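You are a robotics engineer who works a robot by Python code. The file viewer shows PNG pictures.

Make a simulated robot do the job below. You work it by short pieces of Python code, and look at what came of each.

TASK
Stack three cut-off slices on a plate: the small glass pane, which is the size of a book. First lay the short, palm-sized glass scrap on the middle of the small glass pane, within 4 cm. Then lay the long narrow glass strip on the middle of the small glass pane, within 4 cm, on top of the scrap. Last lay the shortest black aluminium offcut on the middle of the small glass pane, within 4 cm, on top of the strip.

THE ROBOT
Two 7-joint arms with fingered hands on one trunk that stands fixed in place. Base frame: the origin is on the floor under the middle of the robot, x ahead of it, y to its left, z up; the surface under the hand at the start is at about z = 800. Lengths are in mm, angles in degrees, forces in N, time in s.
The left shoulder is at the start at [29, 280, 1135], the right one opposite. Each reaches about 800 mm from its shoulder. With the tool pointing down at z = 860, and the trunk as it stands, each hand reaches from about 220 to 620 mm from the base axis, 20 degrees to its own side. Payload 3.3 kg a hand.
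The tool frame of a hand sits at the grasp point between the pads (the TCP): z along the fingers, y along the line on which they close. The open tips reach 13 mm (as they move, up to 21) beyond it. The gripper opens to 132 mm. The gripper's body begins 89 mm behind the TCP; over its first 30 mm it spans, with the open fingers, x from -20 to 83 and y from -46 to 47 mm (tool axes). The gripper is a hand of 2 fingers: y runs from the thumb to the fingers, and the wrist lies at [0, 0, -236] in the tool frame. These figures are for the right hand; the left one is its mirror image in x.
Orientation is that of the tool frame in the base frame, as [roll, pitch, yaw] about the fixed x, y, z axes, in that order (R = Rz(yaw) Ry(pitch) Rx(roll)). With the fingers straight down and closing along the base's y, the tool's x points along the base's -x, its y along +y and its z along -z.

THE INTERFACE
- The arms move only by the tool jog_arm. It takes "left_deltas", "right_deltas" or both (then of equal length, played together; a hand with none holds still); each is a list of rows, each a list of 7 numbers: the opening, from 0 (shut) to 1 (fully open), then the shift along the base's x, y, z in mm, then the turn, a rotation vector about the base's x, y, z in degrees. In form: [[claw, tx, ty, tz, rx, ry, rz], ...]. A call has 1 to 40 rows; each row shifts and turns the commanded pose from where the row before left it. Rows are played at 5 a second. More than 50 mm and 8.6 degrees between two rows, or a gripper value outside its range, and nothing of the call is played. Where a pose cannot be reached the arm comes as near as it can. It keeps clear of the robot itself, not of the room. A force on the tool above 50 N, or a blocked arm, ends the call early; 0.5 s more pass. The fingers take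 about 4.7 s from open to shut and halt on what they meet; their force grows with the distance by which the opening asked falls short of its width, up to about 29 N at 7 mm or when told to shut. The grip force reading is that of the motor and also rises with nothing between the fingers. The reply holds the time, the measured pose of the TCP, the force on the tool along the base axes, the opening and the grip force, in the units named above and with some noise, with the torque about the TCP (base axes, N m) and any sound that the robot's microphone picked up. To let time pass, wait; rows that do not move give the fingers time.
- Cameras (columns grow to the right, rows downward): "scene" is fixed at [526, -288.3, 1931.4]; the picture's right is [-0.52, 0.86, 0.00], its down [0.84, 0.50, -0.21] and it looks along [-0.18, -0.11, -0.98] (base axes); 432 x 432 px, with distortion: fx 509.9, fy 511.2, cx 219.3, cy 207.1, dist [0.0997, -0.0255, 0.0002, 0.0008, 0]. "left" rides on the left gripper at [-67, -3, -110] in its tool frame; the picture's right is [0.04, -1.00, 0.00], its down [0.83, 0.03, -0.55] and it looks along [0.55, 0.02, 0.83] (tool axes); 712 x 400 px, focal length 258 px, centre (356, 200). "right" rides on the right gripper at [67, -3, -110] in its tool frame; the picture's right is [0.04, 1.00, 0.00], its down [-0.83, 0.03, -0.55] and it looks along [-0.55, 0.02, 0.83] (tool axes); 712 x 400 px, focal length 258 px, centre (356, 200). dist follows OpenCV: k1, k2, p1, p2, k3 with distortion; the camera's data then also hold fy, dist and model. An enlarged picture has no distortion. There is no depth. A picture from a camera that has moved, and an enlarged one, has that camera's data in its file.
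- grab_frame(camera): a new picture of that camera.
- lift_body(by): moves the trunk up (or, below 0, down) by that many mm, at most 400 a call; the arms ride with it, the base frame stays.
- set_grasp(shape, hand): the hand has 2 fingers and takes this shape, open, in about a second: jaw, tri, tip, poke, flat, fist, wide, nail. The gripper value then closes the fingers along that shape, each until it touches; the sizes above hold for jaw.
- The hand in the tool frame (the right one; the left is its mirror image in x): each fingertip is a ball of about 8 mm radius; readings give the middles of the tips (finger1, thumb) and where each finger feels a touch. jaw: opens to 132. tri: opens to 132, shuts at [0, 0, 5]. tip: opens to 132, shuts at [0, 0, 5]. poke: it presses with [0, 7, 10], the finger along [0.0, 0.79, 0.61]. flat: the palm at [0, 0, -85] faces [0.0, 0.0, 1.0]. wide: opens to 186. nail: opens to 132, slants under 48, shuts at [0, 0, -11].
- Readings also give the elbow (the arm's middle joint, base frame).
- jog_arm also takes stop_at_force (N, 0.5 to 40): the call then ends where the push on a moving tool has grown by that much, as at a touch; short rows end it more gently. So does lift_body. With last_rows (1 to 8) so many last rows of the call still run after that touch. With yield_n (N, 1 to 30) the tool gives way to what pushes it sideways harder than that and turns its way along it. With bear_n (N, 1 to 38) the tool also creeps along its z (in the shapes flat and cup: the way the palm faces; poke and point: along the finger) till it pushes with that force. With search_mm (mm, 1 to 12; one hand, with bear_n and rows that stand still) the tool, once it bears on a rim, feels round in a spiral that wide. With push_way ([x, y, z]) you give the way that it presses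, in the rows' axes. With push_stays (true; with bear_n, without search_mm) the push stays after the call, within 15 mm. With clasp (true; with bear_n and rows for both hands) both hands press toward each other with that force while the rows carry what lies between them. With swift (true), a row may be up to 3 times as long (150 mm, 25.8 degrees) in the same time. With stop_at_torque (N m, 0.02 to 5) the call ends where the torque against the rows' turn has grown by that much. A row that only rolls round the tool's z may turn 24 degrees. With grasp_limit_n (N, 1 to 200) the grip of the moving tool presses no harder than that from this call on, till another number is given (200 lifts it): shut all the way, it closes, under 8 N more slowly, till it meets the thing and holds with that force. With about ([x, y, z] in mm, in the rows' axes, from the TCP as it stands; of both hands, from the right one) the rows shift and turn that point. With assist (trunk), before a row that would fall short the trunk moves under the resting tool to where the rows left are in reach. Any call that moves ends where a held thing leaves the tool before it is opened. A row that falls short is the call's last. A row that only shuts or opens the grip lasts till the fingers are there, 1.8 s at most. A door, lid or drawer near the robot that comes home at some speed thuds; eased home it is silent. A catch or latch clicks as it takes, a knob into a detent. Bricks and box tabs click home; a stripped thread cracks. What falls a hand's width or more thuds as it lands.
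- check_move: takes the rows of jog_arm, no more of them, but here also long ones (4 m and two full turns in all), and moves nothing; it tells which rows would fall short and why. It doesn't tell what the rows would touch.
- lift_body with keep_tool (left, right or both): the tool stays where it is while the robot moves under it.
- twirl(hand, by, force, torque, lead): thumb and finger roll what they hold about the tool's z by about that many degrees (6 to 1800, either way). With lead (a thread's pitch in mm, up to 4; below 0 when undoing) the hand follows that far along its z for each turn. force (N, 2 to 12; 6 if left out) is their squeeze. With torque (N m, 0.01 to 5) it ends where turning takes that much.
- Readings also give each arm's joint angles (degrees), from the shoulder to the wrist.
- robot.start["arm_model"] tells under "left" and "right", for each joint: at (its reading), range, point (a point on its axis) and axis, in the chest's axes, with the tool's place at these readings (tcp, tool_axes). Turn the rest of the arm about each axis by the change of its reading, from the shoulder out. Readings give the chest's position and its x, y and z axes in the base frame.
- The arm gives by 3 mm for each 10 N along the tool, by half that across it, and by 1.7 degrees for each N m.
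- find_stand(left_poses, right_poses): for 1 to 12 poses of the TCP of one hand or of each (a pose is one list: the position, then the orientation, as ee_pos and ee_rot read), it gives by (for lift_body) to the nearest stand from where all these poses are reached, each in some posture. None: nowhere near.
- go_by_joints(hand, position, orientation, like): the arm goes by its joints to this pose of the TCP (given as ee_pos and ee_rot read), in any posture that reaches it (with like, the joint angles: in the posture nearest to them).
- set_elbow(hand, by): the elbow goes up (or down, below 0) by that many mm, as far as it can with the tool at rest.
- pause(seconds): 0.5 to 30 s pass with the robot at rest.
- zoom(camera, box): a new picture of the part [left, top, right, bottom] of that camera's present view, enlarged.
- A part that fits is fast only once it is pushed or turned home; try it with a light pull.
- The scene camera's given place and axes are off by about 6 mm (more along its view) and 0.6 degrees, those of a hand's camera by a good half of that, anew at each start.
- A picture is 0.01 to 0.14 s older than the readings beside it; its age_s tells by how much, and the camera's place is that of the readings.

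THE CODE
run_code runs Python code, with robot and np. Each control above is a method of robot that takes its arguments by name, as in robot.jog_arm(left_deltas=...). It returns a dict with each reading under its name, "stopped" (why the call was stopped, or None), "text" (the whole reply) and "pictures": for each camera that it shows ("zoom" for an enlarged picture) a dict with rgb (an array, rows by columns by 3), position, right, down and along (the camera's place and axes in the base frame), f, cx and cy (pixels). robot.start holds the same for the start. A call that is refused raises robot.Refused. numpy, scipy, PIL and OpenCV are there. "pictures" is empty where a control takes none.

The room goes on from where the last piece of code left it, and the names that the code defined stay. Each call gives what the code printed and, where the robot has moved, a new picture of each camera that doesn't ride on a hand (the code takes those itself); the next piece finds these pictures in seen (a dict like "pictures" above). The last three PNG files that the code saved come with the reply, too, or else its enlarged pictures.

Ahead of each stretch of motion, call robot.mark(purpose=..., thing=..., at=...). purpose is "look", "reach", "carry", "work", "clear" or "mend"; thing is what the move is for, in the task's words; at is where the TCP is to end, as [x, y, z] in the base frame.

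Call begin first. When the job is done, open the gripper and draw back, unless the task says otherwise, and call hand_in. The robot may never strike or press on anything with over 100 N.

Request:
begin()

```text
The code runs in /workdir/runs/start0.
t: 0.0
left_ee_pos: [454.7, 278.4, 1090.4]
left_ee_rot: [179.9, -0.1, 179.9]
left_ft_force: [-0.3, 0.2, 0.1]
left_wrist_torque: [0.01, -0.03, 0.03]
left_finger_gap: 132.0
left_gripper_force: 0.0
left_shape: jaw
left_fingertips: [[-0.1, 74.2, 5.5], [-0.2, -75.2, 5.7]]
left_joint angles: [143.2, 7.6, -145.2, 62.2, -83.1, 63.3, -147.8]
left_elbow: [232.4, 303.1, 1348.1]
right_ee_pos: [325.6, -410.6, 1090.0]
right_ee_rot: [179.9, 0.0, -180.0]
right_ft_force: [-0.5, -0.1, 0.0]
right_wrist_torque: [-0.01, 0.01, -0.02]
right_finger_gap: 132.1
right_gripper_force: 0.3
right_shape: jaw
right_fingertips: [[0.1, 73.6, 5.3], [0.6, -74.8, 4.5]]
right_joint angles: [-8.0, 146.4, 22.3, 101.9, -76.7, 53.8, 36.1]
right_elbow: [102.0, -432.7, 1374.9]
trunk travel left (down, up): [-417.0, 344.0]
chest position: [14.2, -1.8, 1135.6]
chest axes: [[0.9988, -0.0002, -0.0484], [0.0002, 1.0, 0.0008], [0.0484, -0.0008, 0.9988]]
at 0 s; pictures: scene
```

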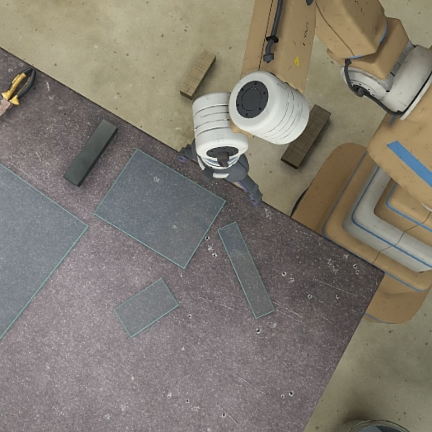

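```python
from PIL import Image
import cv2
print(robot.start.keys())
for k,v in robot.start['pictures'].items():
    print(k,{a:b for a,b in v.items() if a!='rgb'})
def save(p,name,scale=1):
    im=Image.fromarray(np.asarray(p['rgb']).astype(np.uint8))
    if scale!=1: im=im.resize((int(im.width*scale),int(im.height*scale)),Image.LANCZOS)
    im.save(name)
r=robot.zoom(camera='scene',box=[0,0,432,432]); Z0=r['pictures']['zoom']; print({a:b for a,b in Z0.items() if a!='rgb'},Z0['rgb'].shape)
save(Z0,'z0.png',2)
L0=robot.grab_frame(camera='left')['pictures']['left']; save(L0,'l0.png',1.5)
R0=robot.grab_frame(camera='right')['pictures']['right']; save(R0,'r0.png',1.5)
print(robot.start['arm_model'])
```

```text
dict_keys(['stopped', 'text', 't', 'left_ee_pos', 'left_ee_rot', 'left_ft_force', 'left_wrist_torque', 'left_finger_gap', 'left_gripper_force', 'left_shape', 'left_fingertips', 'left_joint angles', 'left_elbow', 'right_ee_pos', 'right_ee_rot', 'right_ft_force', 'right_wrist_torque', 'right_finger_gap', 'right_gripper_force', 'right_shape', 'right_fingertips', 'right_joint angles', 'right_elbow', 'trunk travel left (down, up)', 'chest position', 'chest axes', 'pictures', 'arm_model'])
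scene {'position': array([ 526. , -288.3, 1931.4]), 'right': array([-0.5162,  0.8565,  0.    ]), 'down': array([ 0.8373,  0.5046, -0.2106]), 'along': array([-0.1804, -0.1087, -0.9776]), 'f': 509.9, 'cx': 219.3, 'cy': 207.1, 'fy': 511.2, 'dist': array([ 0.0997, -0.0255,  0.0002,  0.0008,  0.    ]), 'model': 'radial', 'age_s': 0.032}
right {'position': array([ 259.6, -411.6, 1201.7]), 'right': array([-0.0398,  0.9992,  0.    ]), 'down': array([0.8332, 0.0332, 0.552 ]), 'along': array([ 0.5515,  0.022 , -0.8339]), 'f': 257.8, 'cx': 356.0, 'cy': 200.0, 'age_s': 0.023}
left {'position': array([ 520.7,  277.4, 1199.8]), 'right': array([-4.250e-02, -9.991e-01, -8.000e-04]), 'down': array([-0.8318,  0.0349,  0.5539]), 'along': array([-0.5534,  0.0243, -0.8325]), 'f': 257.8, 'cx': 356.0, 'cy': 200.0, 'age_s': 0.049}
{'position': array([ 526. , -288.3, 1931.4]), 'right': array([-0.5162,  0.8565,  0.    ]), 'down': array([ 0.8373,  0.5046, -0.2106]), 'along': array([-0.1804, -0.1087, -0.9776]), 'f': 518.2, 'cx': 219.3, 'cy': 207.3, 'age_s': 0.032} (432, 432, 3)
{'left': {'at': [143.22, 7.6, -145.24, 62.2, -83.12, 63.26, -147.83], 'range': [[-66.0, 170.0], [-23.0, 147.0], [-147.0, 147.0], [2.0, 144.0], [-84.0, 84.0], [-115.0, 115.0], [-172.0, 172.0]], 'point': [[16.0, 215.1, 0.6], [16.0, 281.2, 0.6], [67.6, 292.8, 70.1], [208.0, 303.8, 220.2], [391.5, 227.8, 244.2], [426.7, 281.3, 214.1], [429.5, 281.3, 159.2]], 'axis': [[0.0, -1.0, 0.0008], [-0.803, 0.0005, 0.5959], [-0.5907, -0.1329, -0.7959], [0.3931, 0.814, -0.4277], [-0.1939, -0.3813, -0.9039], [-0.8452, 0.5327, -0.0433], [-0.0508, 0.0006, 0.9987]], 'slides': [False, False, False, False, False, False, False], 'tcp': [438.7, 281.2, -21.9], 'tool_axes': [[-0.9987, 0.0003, -0.0508], [0.0003, 1.0, -0.0005], [0.0508, -0.0006, -0.9987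]]}, 'right': {'at': [-8.02, 146.38, 22.28, 101.9, -76.69, 53.83, 36.14], 'range': [[-66.0, 170.0], [-23.0, 147.0], [-147.0, 147.0], [2.0, 144.0], [-84.0, 84.0], [-115.0, 115.0], [-172.0, 172.0]], 'point': [[16.0, -213.2, 1.0], [16.0, -279.3, 1.0], [25.9, -327.6, 73.2], [75.8, -431.4, 243.7], [263.0, -361.1, 249.2], [298.7, -407.3, 209.3], [301.6, -407.3, 154.3]], 'axis': [[0.0, -1.0, 0.0008], [-0.9907, 0.0002, 0.1362], [0.1134, -0.553, 0.8255], [-0.3058, 0.771, 0.5585], [0.3059, -0.4759, 0.8246], [0.807, 0.5892, 0.0407], [0.0512, -0.0011, -0.9987]], 'slides': [False, False, False, False, False, False, False], 'tcp': [310.8, -407.6, -26.8], 'tool_axes': [[-0.9987, 0.0006, -0.0512], [0.0007, 1.0, -0.0011], [0.0512, -0.0011, -0.9987]]}}
at 0 s; pictures: z0.png, l0.png, r0.png
```

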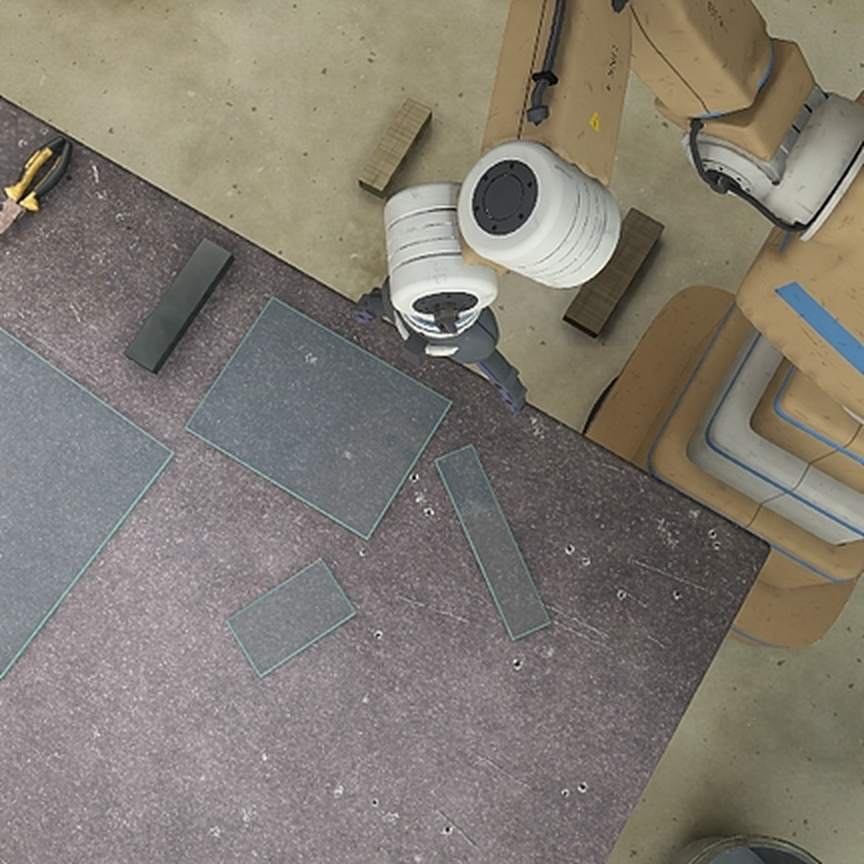

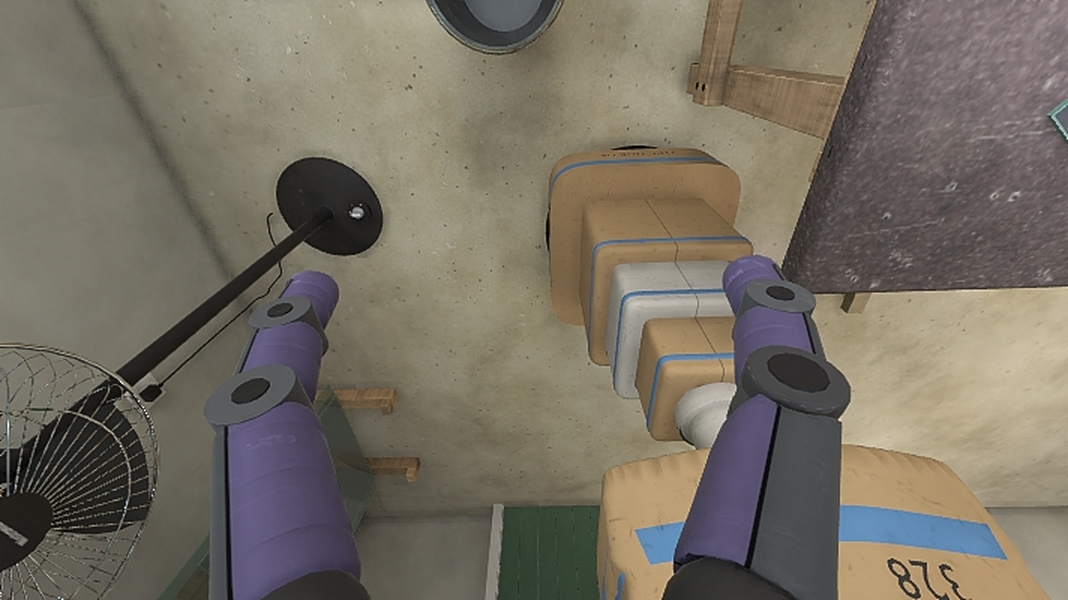

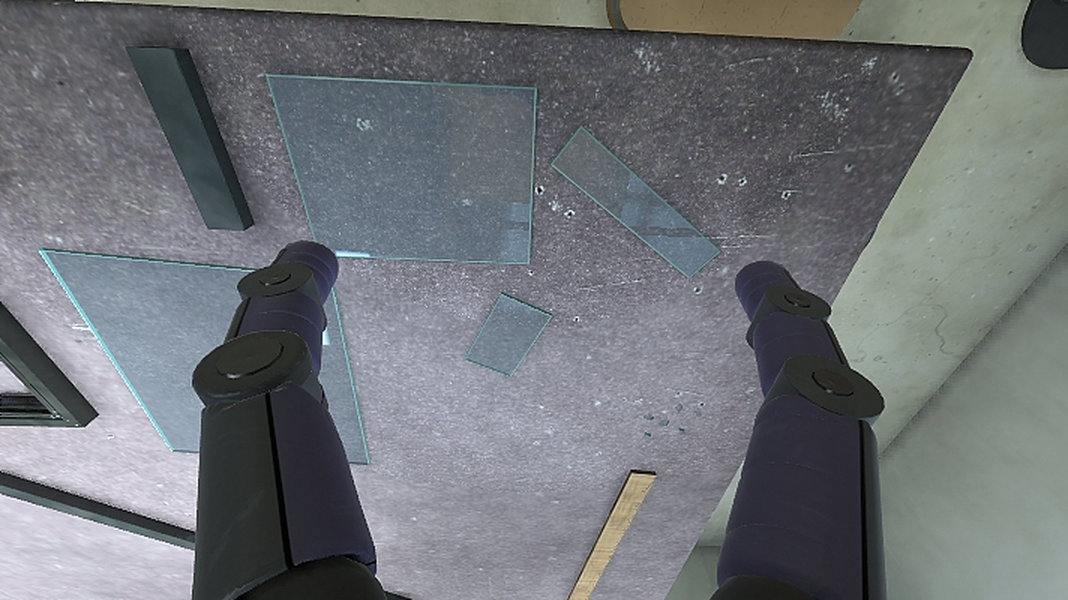

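```python
def zoom(cam,box):
    return robot.zoom(camera=cam,box=box)['pictures']['zoom']
Za=zoom('scene',[100,265,190,355]); Zb=zoom('scene',[190,210,310,330]); Zc=zoom('scene',[45,105,135,195])
for z in (Za,Zb,Zc): print({a:b for a,b in z.items() if a!='rgb'},z['rgb'].shape)
save(Za,'za.png',2);save(Zb,'zb.png',2);save(Zc,'zc.png',2)
```

```text
{'position': array([ 526. , -288.3, 1931.4]), 'right': array([-0.5162,  0.8565,  0.    ]), 'down': array([ 0.8373,  0.5046, -0.2106]), 'along': array([-0.1804, -0.1087, -0.9776]), 'f': 2461.3, 'cx': 572.3, 'cy': -275.7, 'age_s': 0.032} (432, 432, 3)
{'position': array([ 526. , -288.3, 1931.4]), 'right': array([-0.5162,  0.8565,  0.    ]), 'down': array([ 0.8373,  0.5046, -0.2106]), 'along': array([-0.1804, -0.1087, -0.9776]), 'f': 1840.9, 'cx': 105.5, 'cy': -9.3, 'age_s': 0.032} (432, 432, 3)
{'position': array([ 526. , -288.3, 1931.4]), 'right': array([-0.5162,  0.8565,  0.    ]), 'down': array([ 0.8373,  0.5046, -0.2106]), 'along': array([-0.1804, -0.1087, -0.9776]), 'f': 2468.1, 'cx': 836.3, 'cy': 489.8, 'age_s': 0.032} (432, 432, 3)
at 0 s; pictures: za.png, zb.png, zc.png
```

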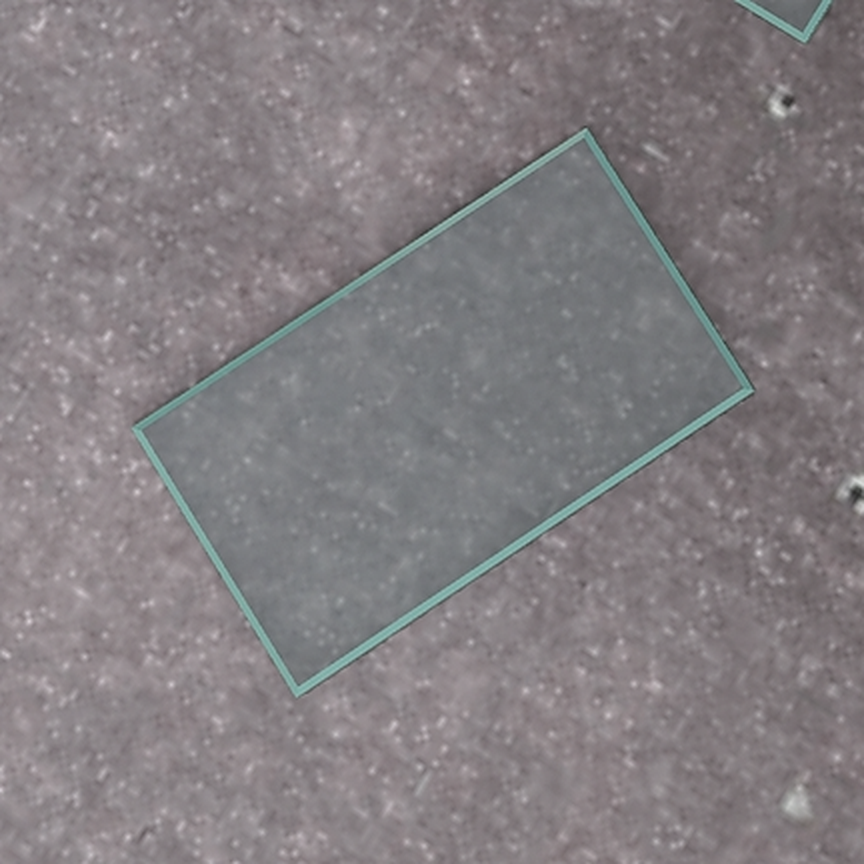

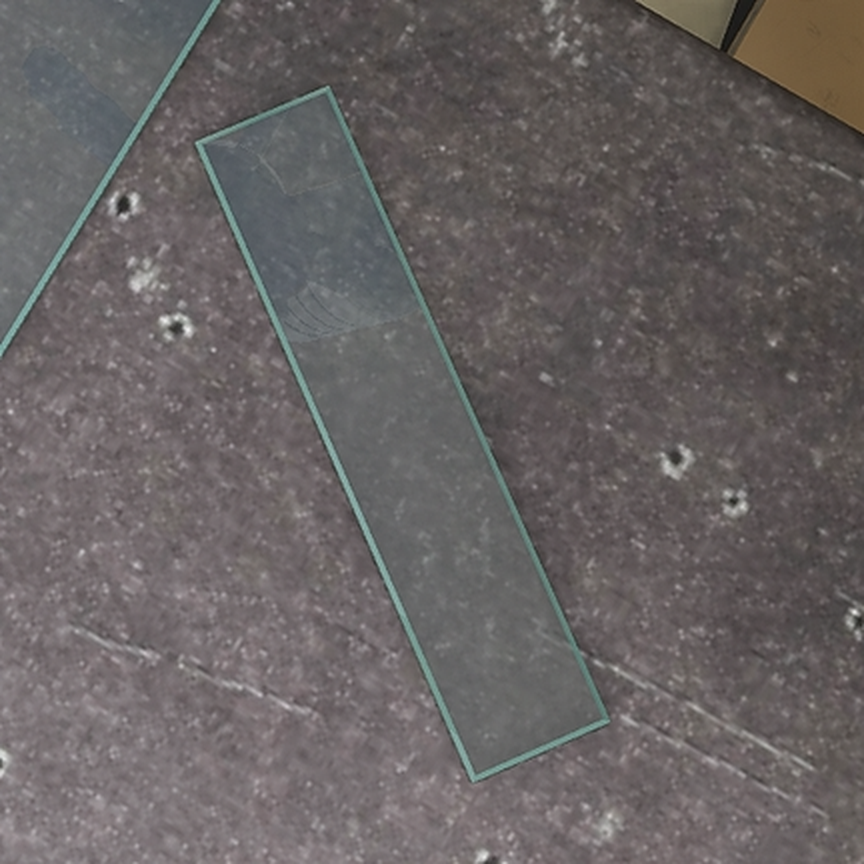

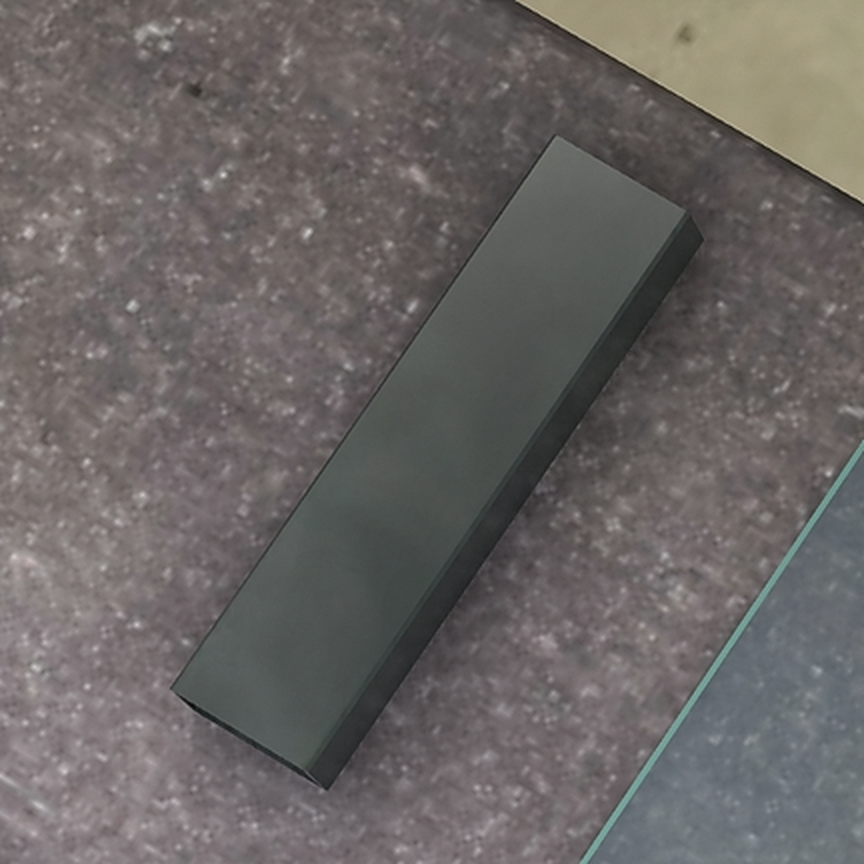

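```python
Ra=zoom('right',[0,170,356,400]); Rb=zoom('right',[230,250,500,400]); Rc=zoom('right',[40,10,300,170])
for z in (Ra,Rb,Rc): print({a:b for a,b in z.items() if a!='rgb'},z['rgb'].shape)
save(Ra,'ra.png',1.5);save(Rb,'rb.png',1.5);save(Rc,'rc.png',1.5)
```

```text
{'position': array([ 259.6, -411.6, 1201.7]), 'right': array([-0.0398,  0.9992,  0.    ]), 'down': array([0.8332, 0.0332, 0.552 ]), 'along': array([ 0.5515,  0.022 , -0.8339]), 'f': 448.3, 'cx': 619.1, 'cy': 52.2, 'age_s': 0.023} (400, 712, 3)
{'position': array([ 259.6, -411.6, 1201.7]), 'right': array([-0.0398,  0.9992,  0.    ]), 'down': array([0.8332, 0.0332, 0.552 ]), 'along': array([ 0.5515,  0.022 , -0.8339]), 'f': 679.8, 'cx': 332.3, 'cy': -127.4, 'age_s': 0.023} (400, 712, 3)
{'position': array([ 259.6, -411.6, 1201.7]), 'right': array([-0.0398,  0.9992,  0.    ]), 'down': array([0.8332, 0.0332, 0.552 ]), 'along': array([ 0.5515,  0.022 , -0.8339]), 'f': 644.5, 'cx': 821.0, 'cy': 475.0, 'age_s': 0.023} (400, 712, 3)
at 0 s; pictures: ra.png, rb.png, rc.png
```

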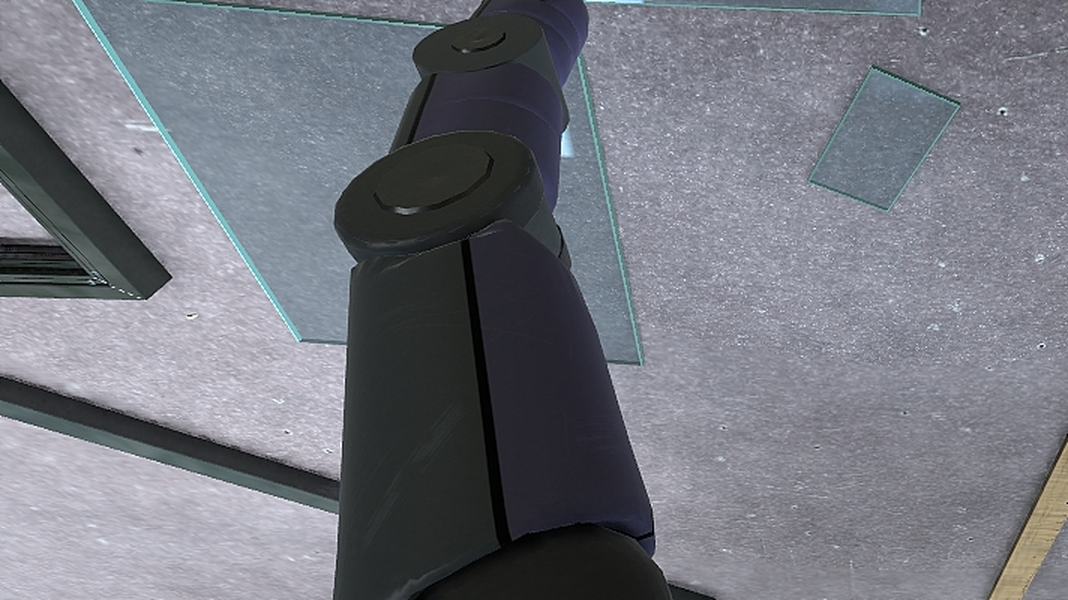

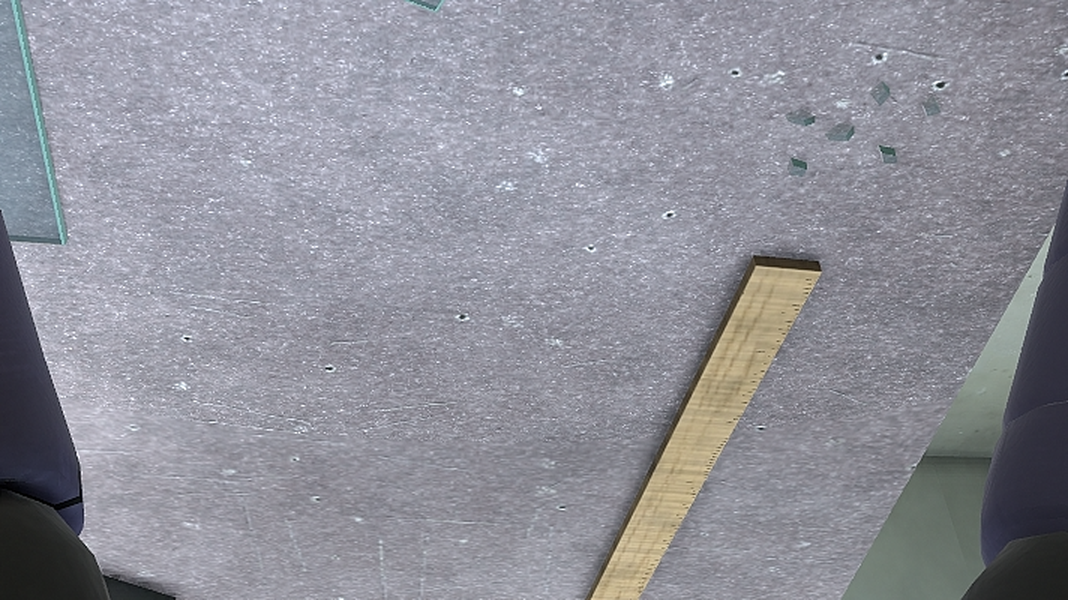

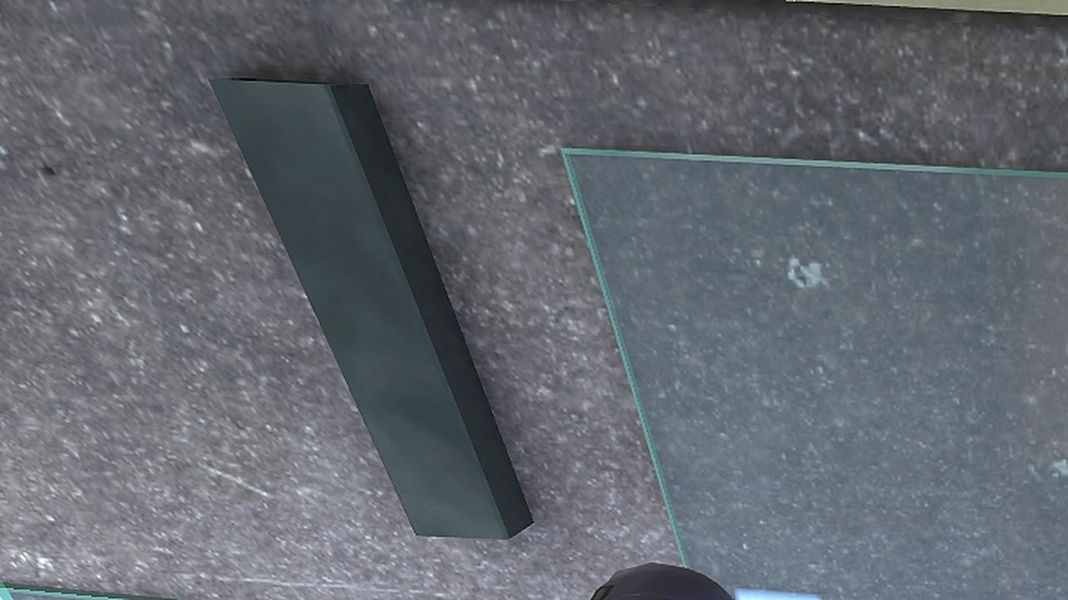

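```python
Rd=zoom('right',[280,188,400,256]); Re=zoom('right',[330,78,530,192]); Zd=zoom('scene',[85,135,235,285])
save(Rd,'rd.png',1.5);save(Re,'re.png',1.5);save(Zd,'zd.png',2)
def ray(p,u,v,s=1):
    u=(u+0.5)/s-0.5; v=(v+0.5)/s-0.5
    d=p['along']+p['right']*(u-p['cx'])/p['f']+p['down']*(v-p['cy'])/p['f']
    return np.array(p['position'],float),d/np.linalg.norm(d)
def onz(p,u,v,z,s=1):
    o,d=ray(p,u,v,s); return o+d*(z-o[2])/d[2]
def tri(*rs):
    A=np.zeros((3,3));b=np.zeros(3)
    for o,d in rs:
        M=np.eye(3)-np.outer(d,d);A+=M;b+=M@o
    x=np.linalg.solve(A,b)
    return x,[np.linalg.norm(np.cross(x-o,d)) for o,d in rs]
def proj(p,X,s=1):
    d=np.array(X)-p['position'];z=d@p['along']
    return np.array([(p['cx']+p['f']*(d@p['right'])/z+.5)*s-.5,(p['cy']+p['f']*(d@p['down'])/z+.5)*s-.5])
np.set_printoptions(precision=1,suppress=True)
for nm,p,pts,z in [('scrap',Za,[(586,128),(754,391),(297,696),(134,428)],804),('strip',Zb,[(329,87),(609,721),(473,782),(196,142)],804),('off',Zc,[(556,135),(688,210),(310,770),(172,688)],820)]:
    P=np.array([onz(p,*q,z,2) for q in pts]);print(nm,P,P.mean(0),[np.linalg.norm(P[i]-P[(i+1)%4]).round(1) for i in range(4)])
```

```text
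scrap [[ 519.  -441.   804. ]
 [ 549.1 -377.1  804. ]
 [ 657.9 -428.8  804. ]
 [ 627.9 -492.1  804. ]] [ 588.5 -434.8  804. ] [np.float64(70.7), np.float64(120.5), np.float64(70.1), np.float64(120.3)]
strip [[ 327.7 -365.1  804. ]
 [ 450.8 -194.3  804. ]
 [ 487.3 -220.2  804. ]
 [ 364.  -391.5  804. ]] [ 407.5 -292.8  804. ] [np.float64(210.5), np.float64(44.8), np.float64(211.1), np.float64(44.9)]
off [[ 281.7 -747.4  820. ]
 [ 281.3 -709.9  820. ]
 [ 441.7 -709.   820. ]
 [ 442.  -747.8  820. ]] [ 361.7 -728.5  820. ] [np.float64(37.5), np.float64(160.4), np.float64(38.8), np.float64(160.2)]
at 0 s; pictures: rd.png, re.png, zd.png
```

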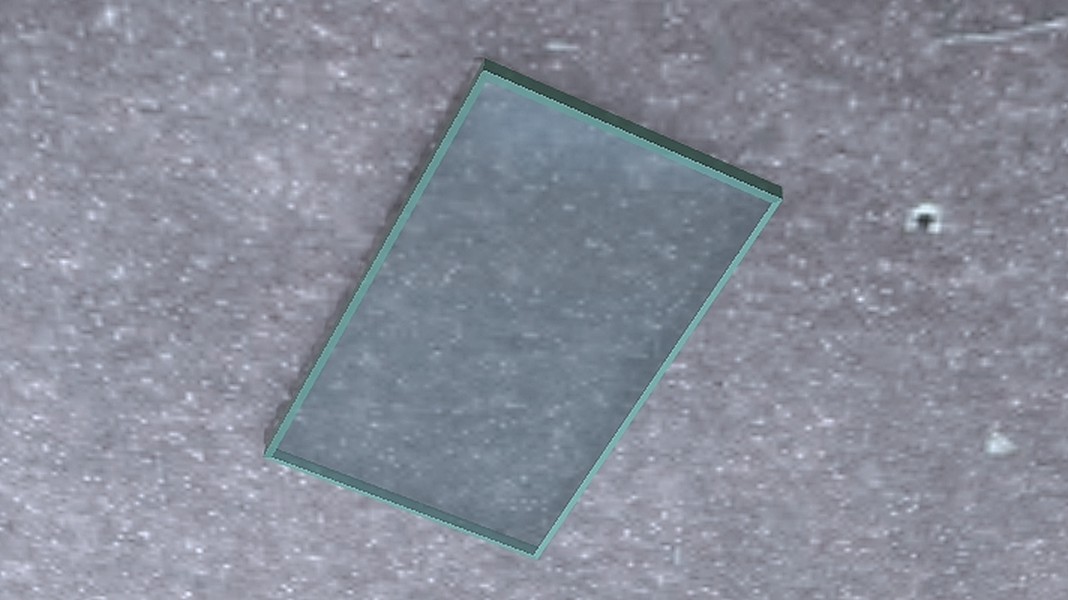

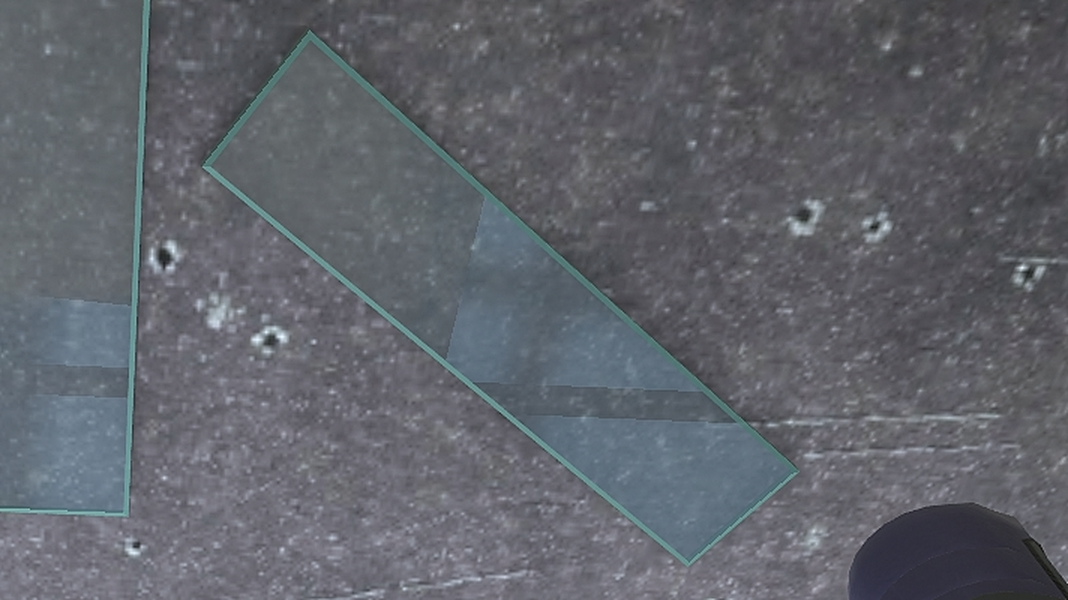

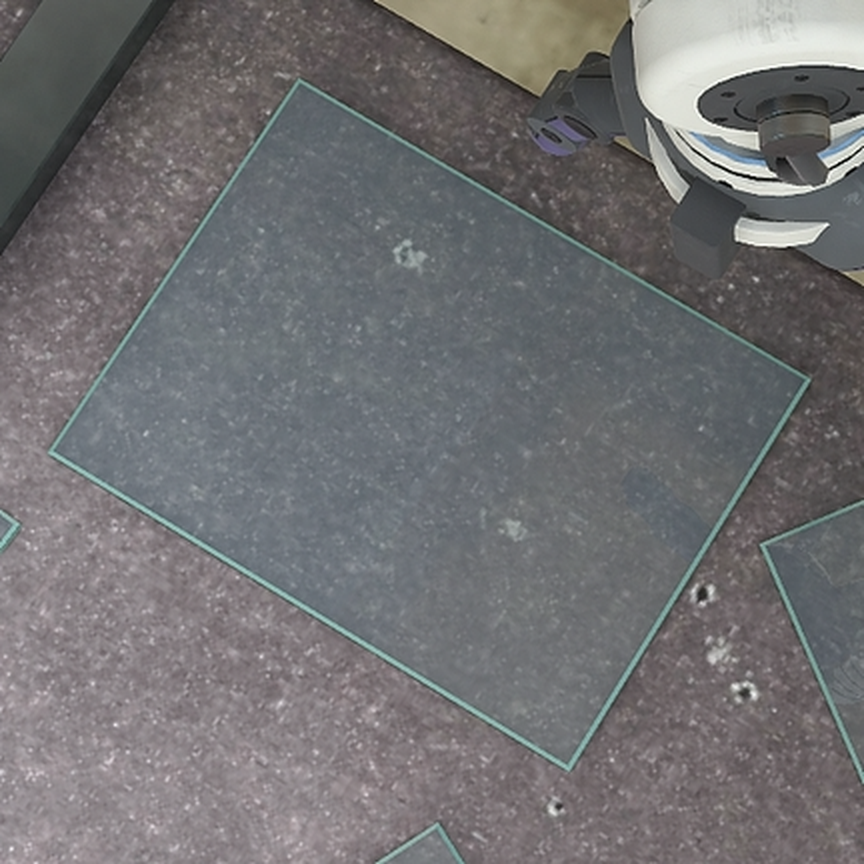

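```python
S={'scrap':(Za,[(586,128),(754,391),(297,696),(134,428)],Rd,[(483,70),(782,200),(536,559),(264,456)]),
'strip':(Zb,[(329,87),(609,721),(473,782),(196,142)],Re,[(309,31),(799,472),(689,567),(203,166)]),
'off':(Zc,[(556,135),(688,210),(310,770),(172,688)],Rc,[(209,79),(331,85),(508,540),(416,534)]),
'pane':(Zd,[(299,78),(811,379),(570,771),(48,453)],R0,[(265,74),(537,87),(529,265),(317,257)])}
for nm,(p,a,q,b) in S.items():
    print(nm)
    for i in range(4):
        x,e=tri(ray(p,*a[i],2),ray(q,*b[i],1.5));print('  ',x,np.round(e,1))
    z=820 if nm=='off' else 805
    for cam,pts,s in ((p,a,2),(q,b,1.5)):
        P=np.array([onz(cam,*t,z,s) for t in pts]);print(P[:,:2].ravel(),P.mean(0),np.array([np.linalg.norm(P[i]-P[(i+1)%4]) for i in range(4)]))
# thickness
T=onz(Rd,483,70,805,1.5);print([proj(Rd,T-[0,0,h],1.5) for h in (0,4,5,6,8)])
T=onz(Rd,782,200,805,1.5);print([proj(Rd,T-[0,0,h],1.5) for h in (0,4,5,6,8)])
T=onz(Rc,331,85,820,1.5);print([proj(Rc,T-[0,0,h],1.5) for h in (0,15,20,25,30)])
T=onz(Zc,688,210,820,2);print([proj(Zc,T-[0,0,h],2) for h in (0,15,20,25,30)])
```

```text
scrap
   [ 518.9 -441.8  798.3] [0. 0.]
   [ 549.1 -377.1  799.8] [0.3 0.3]
   [ 658.3 -429.4  800.6] [0.2 0.2]
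   [ 628.3 -493.5  799.6] [0.6 0.6]
[ 519.  -440.9  549.  -377.   657.8 -428.6  627.8 -491.9] [ 588.4 -434.6  805. ] [ 70.6 120.4  70.  120.2]
[ 514.6 -441.3  545.2 -377.3  654.  -429.5  623.4 -493. ] [ 584.3 -435.2  805. ] [ 71.  120.7  70.5 120.5]
strip
   [ 325.  -364.5  792.6] [1.5 1.5]
   [ 449.5 -192.7  803.2] [1.9 1.9]
   [ 486.3 -218.8  802.7] [1.7 1.7]
   [ 362.1 -391.5  793.6] [1.1 1.1]
[ 327.9 -365.   450.8 -194.3  487.4 -220.3  364.1 -391.5] [ 407.6 -292.8  805. ] [210.3  44.8 210.9  44.8]
[ 322.3 -364.7  447.4 -192.2  484.1 -218.5  358.9 -391.1] [ 403.2 -291.6  805. ] [213.1  45.1 213.2  45.1]
off
   [ 277.5 -751.8  814. ] [3.2 3.2]
   [ 277.1 -715.1  810.4] [2.4 2.4]
   [ 439.9 -713.   814.8] [2.3 2.3]
   [ 439.8 -752.9  812.8] [2.5 2.5]
[ 281.7 -747.4  281.3 -709.9  441.7 -709.   442.  -747.8] [ 361.7 -728.5  820. ] [ 37.5 160.4  38.8 160.2]
[ 274.7 -749.   274.8 -709.5  436.6 -711.2  435.4 -749. ] [ 355.4 -729.7  820. ] [ 39.5 161.8  37.8 160.6]
pane
   [ 293.6 -652.8  795.2] [2.8 2.8]
   [ 293.6 -409.   786.6] [1.4 1.4]
   [ 476.3 -409.   799.2] [0.1 0.1]
   [ 475.2 -651.5  801.3] [2.8 2.8]
[ 297.6 -647.5  297.8 -408.4  476.5 -408.3  476.6 -647.7] [ 387.1 -527.9  805. ] [239.1 178.7 239.4 179. ]
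[ 291.1 -649.3  291.6 -407.8  473.2 -409.2  472.5 -652.1] [ 382.1 -529.6  805. ] [241.4 181.6 243.  181.5]
[array([483.1,  69.8]), array([484.4,  59.5]), array([484.8,  56.9]), array([485.1,  54.4]), array([485.8,  49.3])]
[array([782.1, 199.8]), array([781.3, 189. ]), array([781.2, 186.3]), array([781. , 183.6]), array([780.6, 178.3])]
[array([331.1,  84.9]), array([364.9,  84.5]), array([375.7,  84.3]), array([386.1,  84.2]), array([396.4,  84. ])]
[array([688.1, 210. ]), array([700.3, 232.5]), array([704.2, 239.9]), array([708.2, 247.3]), array([712.1, 254.6])]
at 0 s; pictures: none, as the robot has not moved
```

```python
a=zoom('left',[140,160,280,240]);save(a,'fa.png',1.5)
b=zoom('scene',[220,160,280,220]);save(b,'fb.png',2)
c=zoom('left',[440,155,590,240]);save(c,'fc.png',1.5)
from scipy.spatial.transform import Rotation as Ro
def rpy(yaw): # turn about z from the start orientation
    return [180,0,((180+yaw+180)%360)-180]
poses=[[586,-435,813]+rpy(-25.4),[385,-529,820]+rpy(0),[405,-292,813]+rpy(54.2),[385,-529,824]+rpy(30),[358,-729,815]+rpy(0)]
print(robot.find_stand(right_poses=poses)['text'])
p0=np.array(robot.start['right_ee_pos'])
for P,y in (([586,-435,813],-25.4),([586,-435,880],-25.4),([385,-529,820],0),([385,-529,820],-25),([385,-529,820],54),([405,-292,813],54.2),([358,-729,815],0)):
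    print(P,y,robot.check_move(right_deltas=[[0.7,*(np.array(P)-p0),0,0,y]])['text'])
```

```text
by: None
[586, -435, 813] -25.4 right hand would fall short: row 1 (row 1: joint 2, 5 at its end (1 is at the shoulder); short by 155.0 mm and 11.0 degrees; the last pose is in reach with the trunk moved by -150.0 mm; with assist the robot looks for a place from which the rows are in reach)
right fingertips at the last pose, as now bent (base frame): [[617.0, -366.0, 810.0], [554.0, -500.0, 810.0]]
[586, -435, 880] -25.4 right hand would fall short: row 1 (row 1: joint 2, 5 at its end (1 is at the shoulder); short by 168.0 mm and 13.0 degrees; no clear posture reaches the last pose from here; it does with the tool turned by [-6.0, -14.0, 0.0] degrees about the base axes; with assist the robot looks for a place from which the rows are in reach)
right fingertips at the last pose, as now bent (base frame): [[617.0, -366.0, 877.0], [554.0, -500.0, 877.0]]
[385, -529, 820] 0 every row is in reach
right fingertips at the last pose, as now bent (base frame): [[384.0, -453.0, 817.0], [384.0, -601.0, 817.0]]
[385, -529, 820] -25 every row is in reach
right fingertips at the last pose, as now bent (base frame): [[416.0, -460.0, 817.0], [353.0, -594.0, 817.0]]
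[385, -529, 820] 54 every row is in reach
right fingertips at the last pose, as now bent (base frame): [[325.0, -483.0, 817.0], [444.0, -570.0, 817.0]]
[405, -292, 813] 54.2 every row is in reach
right fingertips at the last pose, as now bent (base frame): [[344.0, -246.0, 810.0], [464.0, -333.0, 810.0]]
[358, -729, 815] 0 right hand would fall short: row 1 (row 1: joint 1 at its end (1 is at the shoulder); short by 24.0 mm and 0.0 degrees; another posture of the arm reaches the last pose; with assist the robot looks for a place from which the rows are in reach)
right fingertips at the last pose, as now bent (base frame): [[357.0, -653.0, 812.0], [357.0, -801.0, 812.0]]
at 0 s; pictures: scene, fa.png, fb.png, fc.png
```

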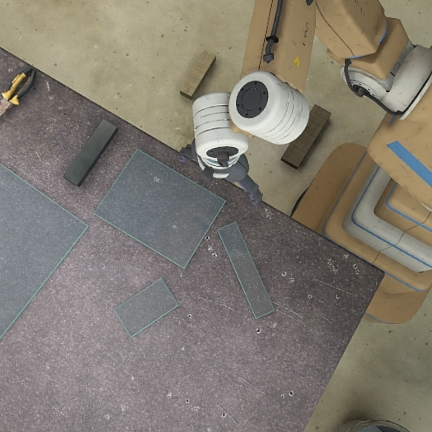

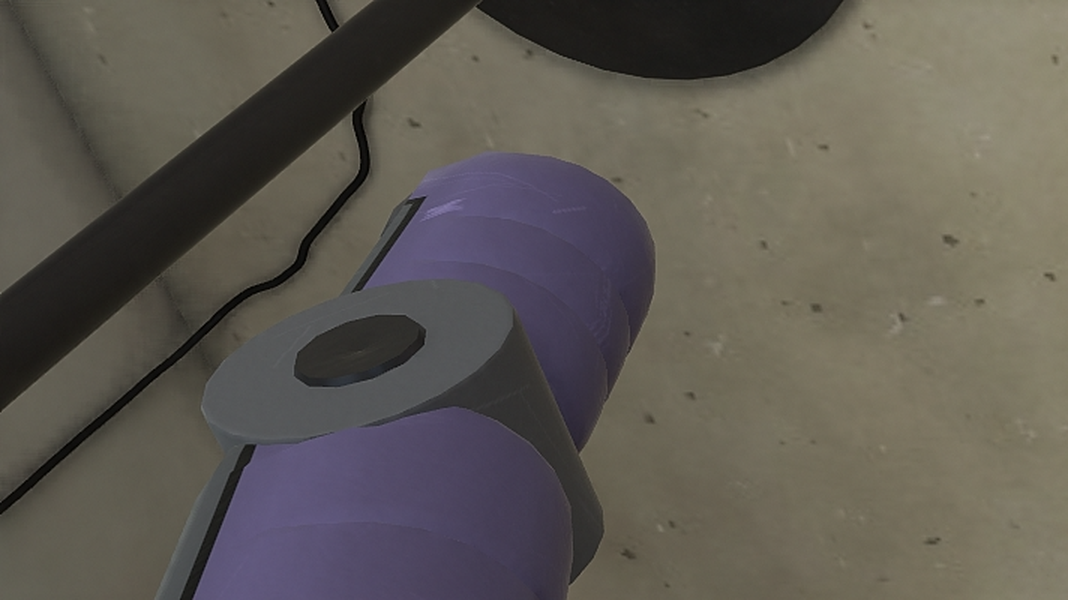

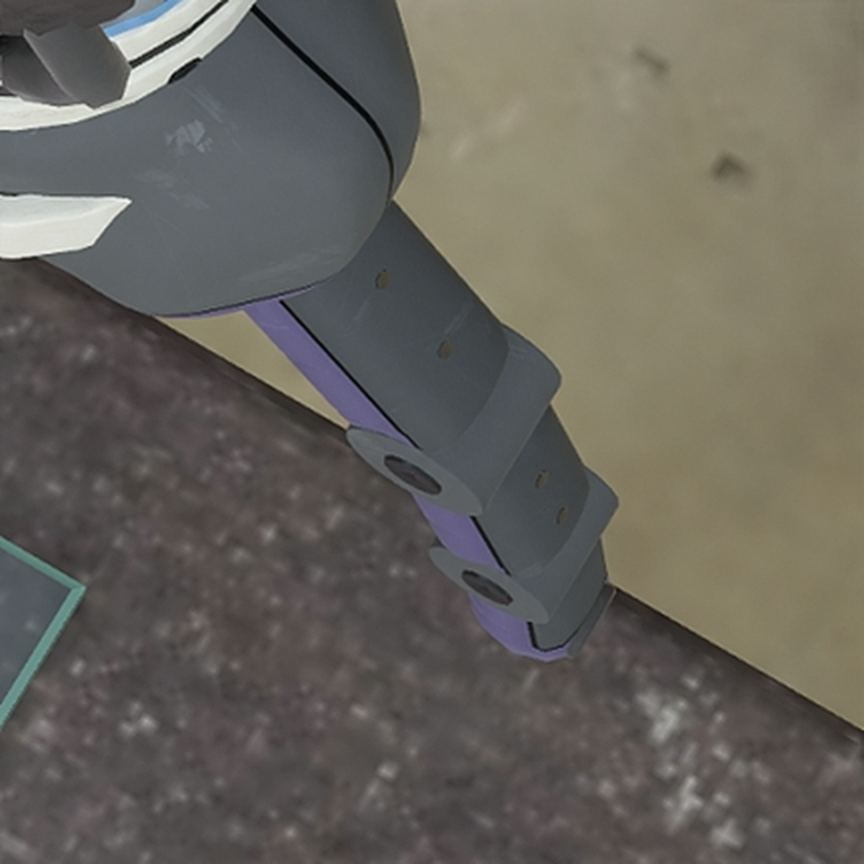

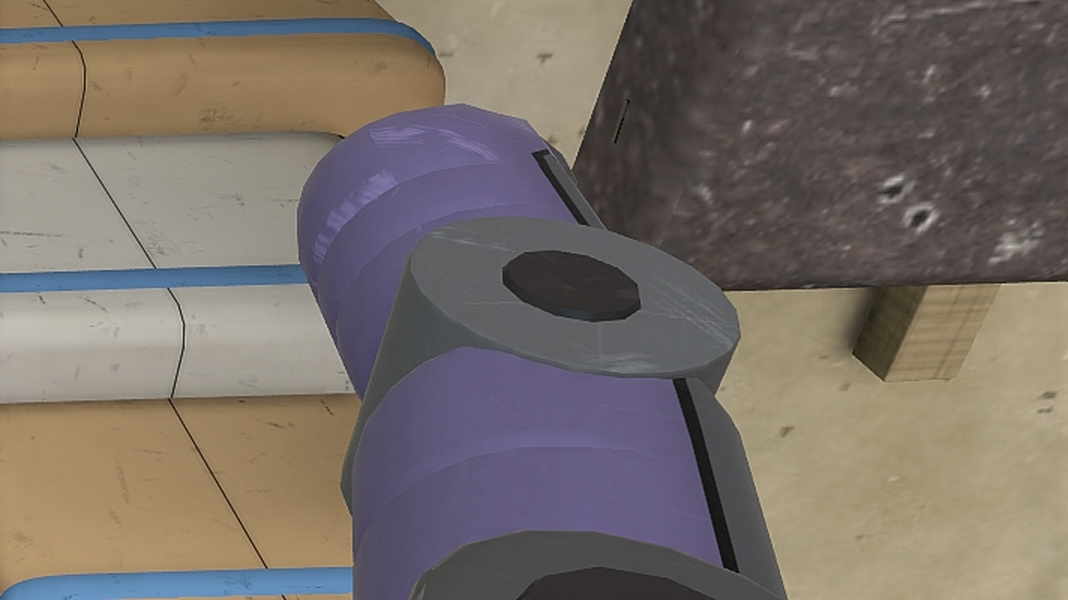

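```python
tests={'scrap':[586,-435,813]+rpy(-25.4),'scrapup':[586,-435,850]+rpy(-25.4),'scrapup2':[586,-435,880]+rpy(-25.4),'scrapflip':[586,-435,813]+rpy(180-25.4),'pane':[385,-529,820]+rpy(0),'strip':[405,-292,813]+rpy(54.2),'off':[358,-729,815]+rpy(0),'offup':[358,-729,870]+rpy(0)}
for k,v in tests.items(): print(k,robot.find_stand(right_poses=[v])['text'])
AM=robot.start['arm_model']['right']
def fk(q,cp,ca):
    R=np.eye(3);t=np.zeros(3);pts=[]
    for i in range(7):
        ax=np.array(AM['axis'][i]);ax/=np.linalg.norm(ax);pt=np.array(AM['point'][i])
        pts.append(R@pt+t)
        Ri=Ro.from_rotvec(ax*np.radians(q[i]-AM['at'][i])).as_matrix()
        t=R@(pt-Ri@pt)+t;R=R@Ri
    C=np.array(ca).T
    p=C@(R@np.array(AM['tcp'])+t)+cp
    return p,C@R@np.array(AM['tool_axes']).T,[C@x+cp for x in pts]
cp0=np.array(robot.start['chest position']);ca0=robot.start['chest axes']
print(fk(AM['at'],cp0,ca0))
```

```text
scrap by: None
scrapup by: None
scrapup2 by: None
scrapflip by: None
pane by: 0.0
strip by: 0.0
off by: None
offup by: None
(array([ 323.2, -409.4, 1093.5]), array([[-1.,  0.,  0.],
       [ 0.,  1., -0.],
       [-0., -0., -1.]]), [array([  30.2, -215. , 1135.7]), array([  30.2, -281.1, 1135.6]), array([  43.5, -329.5, 1207.2]), array([ 101.6, -433.4, 1375. ]), array([ 288.9, -363.2, 1371.5]), array([ 322.6, -409.3, 1329.9]), array([ 322.8, -409.3, 1274.8])])
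at 0 s; pictures: scene
```

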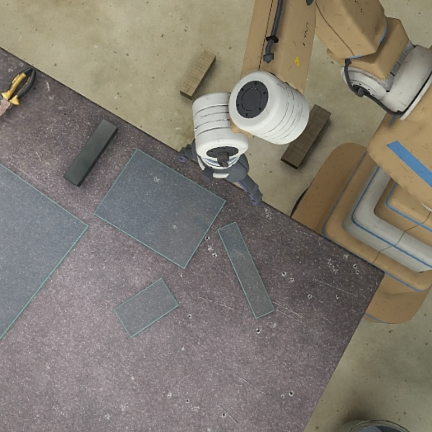

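```python
from scipy.optimize import least_squares
Rdown=np.diag([-1.,1,-1])
def Rt(yaw,lean=0,side=0):
    # lean>0: fingers point outward (+x before yaw)
    return (Ro.from_euler('z',yaw,degrees=True)*Ro.from_euler('x',side,degrees=True)*Ro.from_euler('y',-lean,degrees=True)).as_matrix()@Rdown
lo,hi=np.array(AM['range']).T
def ik(P,R,q0,dz=0):
    def res(q):
        p,Rq,_=fk(q,cp0+[0,0,dz],ca0)
        return np.r_[p+[2.4,-1.2,-3.5]-P,300*Ro.from_matrix(Rq@R.T).as_rotvec(),0.002*(q-q0)]
    s=least_squares(res,np.clip(q0,lo+.01,hi-.01),bounds=(lo,hi),max_nfev=80)
    return s.x,np.linalg.norm(s.fun[:6])
def rows_between(pa,Ra_,pb,Rb_,g=0.7):
    return [g,*(np.array(pb)-pa),*Ro.from_matrix(Rb_@Ra_.T).as_rotvec(degrees=True)]
def check(wps,p=None,R=None):
    rows=[]
    for P,Q in wps:
        rows.append([float(x) for x in rows_between(p,R,P,Q)]);p=np.array(P,float);R=Q
    return robot.check_move(right_deltas=rows)['text']
for lean in (0,5,10,15,20,25,30):
    print(lean,check([([570,-428,870],Rt(-25.4,lean)),([586,-435,812],Rt(-25.4,lean))],p0,Rdown))
    print('   ',ik(np.array([586,-435,812]),Rt(-25.4,lean),np.array(AM['at'])))
```

```text
0 right hand would fall short: row 1, 2 (row 1: joint 2, 5 at its end (1 is at the shoulder); short by 141.0 mm and 11.0 degrees; the last pose is in reach with the trunk moved by -150.0 mm; with assist the robot looks for a place from which the rows are in reach)
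right fingertips at the last pose, as now bent (base frame): [[617.0, -366.0, 809.0], [554.0, -500.0, 809.0]]
    (array([-66. , 147. ,  30.7,  63.9, -42.2,  31.5,  64.7]), np.float64(77.35872947515107))
5 right hand would fall short: row 1, 2 (row 1: joint 2, 5 at its end (1 is at the shoulder); short by 105.0 mm and 8.0 degrees; another posture of the arm reaches the last pose; with assist the robot looks for a place from which the rows are in reach)
right fingertips at the last pose, as now bent (base frame): [[618.0, -366.0, 809.0], [554.0, -500.0, 809.0]]
    (array([-66. , 147. ,  31.4,  65.6, -41.7,  26.7,  65.7]), np.float64(63.99424857169053))
10 right hand would fall short: row 1, 2 (row 1: joint 1, 2 at its end (1 is at the shoulder); short by 65.0 mm and 5.0 degrees; another posture of the arm reaches the last pose; with assist the robot looks for a place from which the rows are in reach)
right fingertips at the last pose, as now bent (base frame): [[618.0, -366.0, 809.0], [554.0, -500.0, 809.0]]
    (array([-66. , 147. ,  31.8,  67.6, -40.8,  21.6,  67. ]), np.float64(51.54487216294075))
15 right hand would fall short: row 1, 2 (row 1: joint 1, 2 at its end (1 is at the shoulder); short by 36.0 mm and 3.0 degrees; another posture of the arm reaches the last pose; with assist the robot looks for a place from which the rows are in reach)
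right fingertips at the last pose, as now bent (base frame): [[618.0, -367.0, 810.0], [555.0, -500.0, 810.0]]
    (array([-66. , 147. ,  32. ,  70.1, -39.7,  16.1,  68.5]), np.float64(40.271249660398524))
20 right hand would fall short: row 1, 2 (row 1: joint 1, 2 at its end (1 is at the shoulder); short by 10.0 mm and 1.0 degrees; another posture of the arm reaches the last pose; with assist the robot looks for a place from which the rows are in reach)
right fingertips at the last pose, as now bent (base frame): [[619.0, -367.0, 810.0], [555.0, -500.0, 810.0]]
    (array([-66. , 147. ,  31.8,  73. , -38.3,  10. ,  70.3]), np.float64(30.492561978528904))
25 right hand would fall short: row 2 (row 2: joint 1, 2 at its end (1 is at the shoulder); short by 46.0 mm and 0.0 degrees; another posture of the arm reaches the last pose; with assist the robot looks for a place from which the rows are in reach)
right fingertips at the last pose, as now bent (base frame): [[619.0, -367.0, 810.0], [556.0, -501.0, 810.0]]
    (array([-66. , 147. ,  31.3,  76.3, -36.8,   3.3,  72.4]), np.float64(22.583413283011105))
30 right hand would fall short: row 2 (row 2: joint 1, 2 at its end (1 is at the shoulder); short by 31.0 mm and 0.0 degrees; another posture of the arm reaches the last pose; with assist the robot looks for a place from which the rows are in reach)
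right fingertips at the last pose, as now bent (base frame): [[619.0, -367.0, 810.0], [556.0, -501.0, 810.0]]
    (array([-66. , 147. ,  30.4,  79.9, -35.2,  -3.9,  74.5]), np.float64(16.941416713772856))
at 0 s; pictures: scene
```

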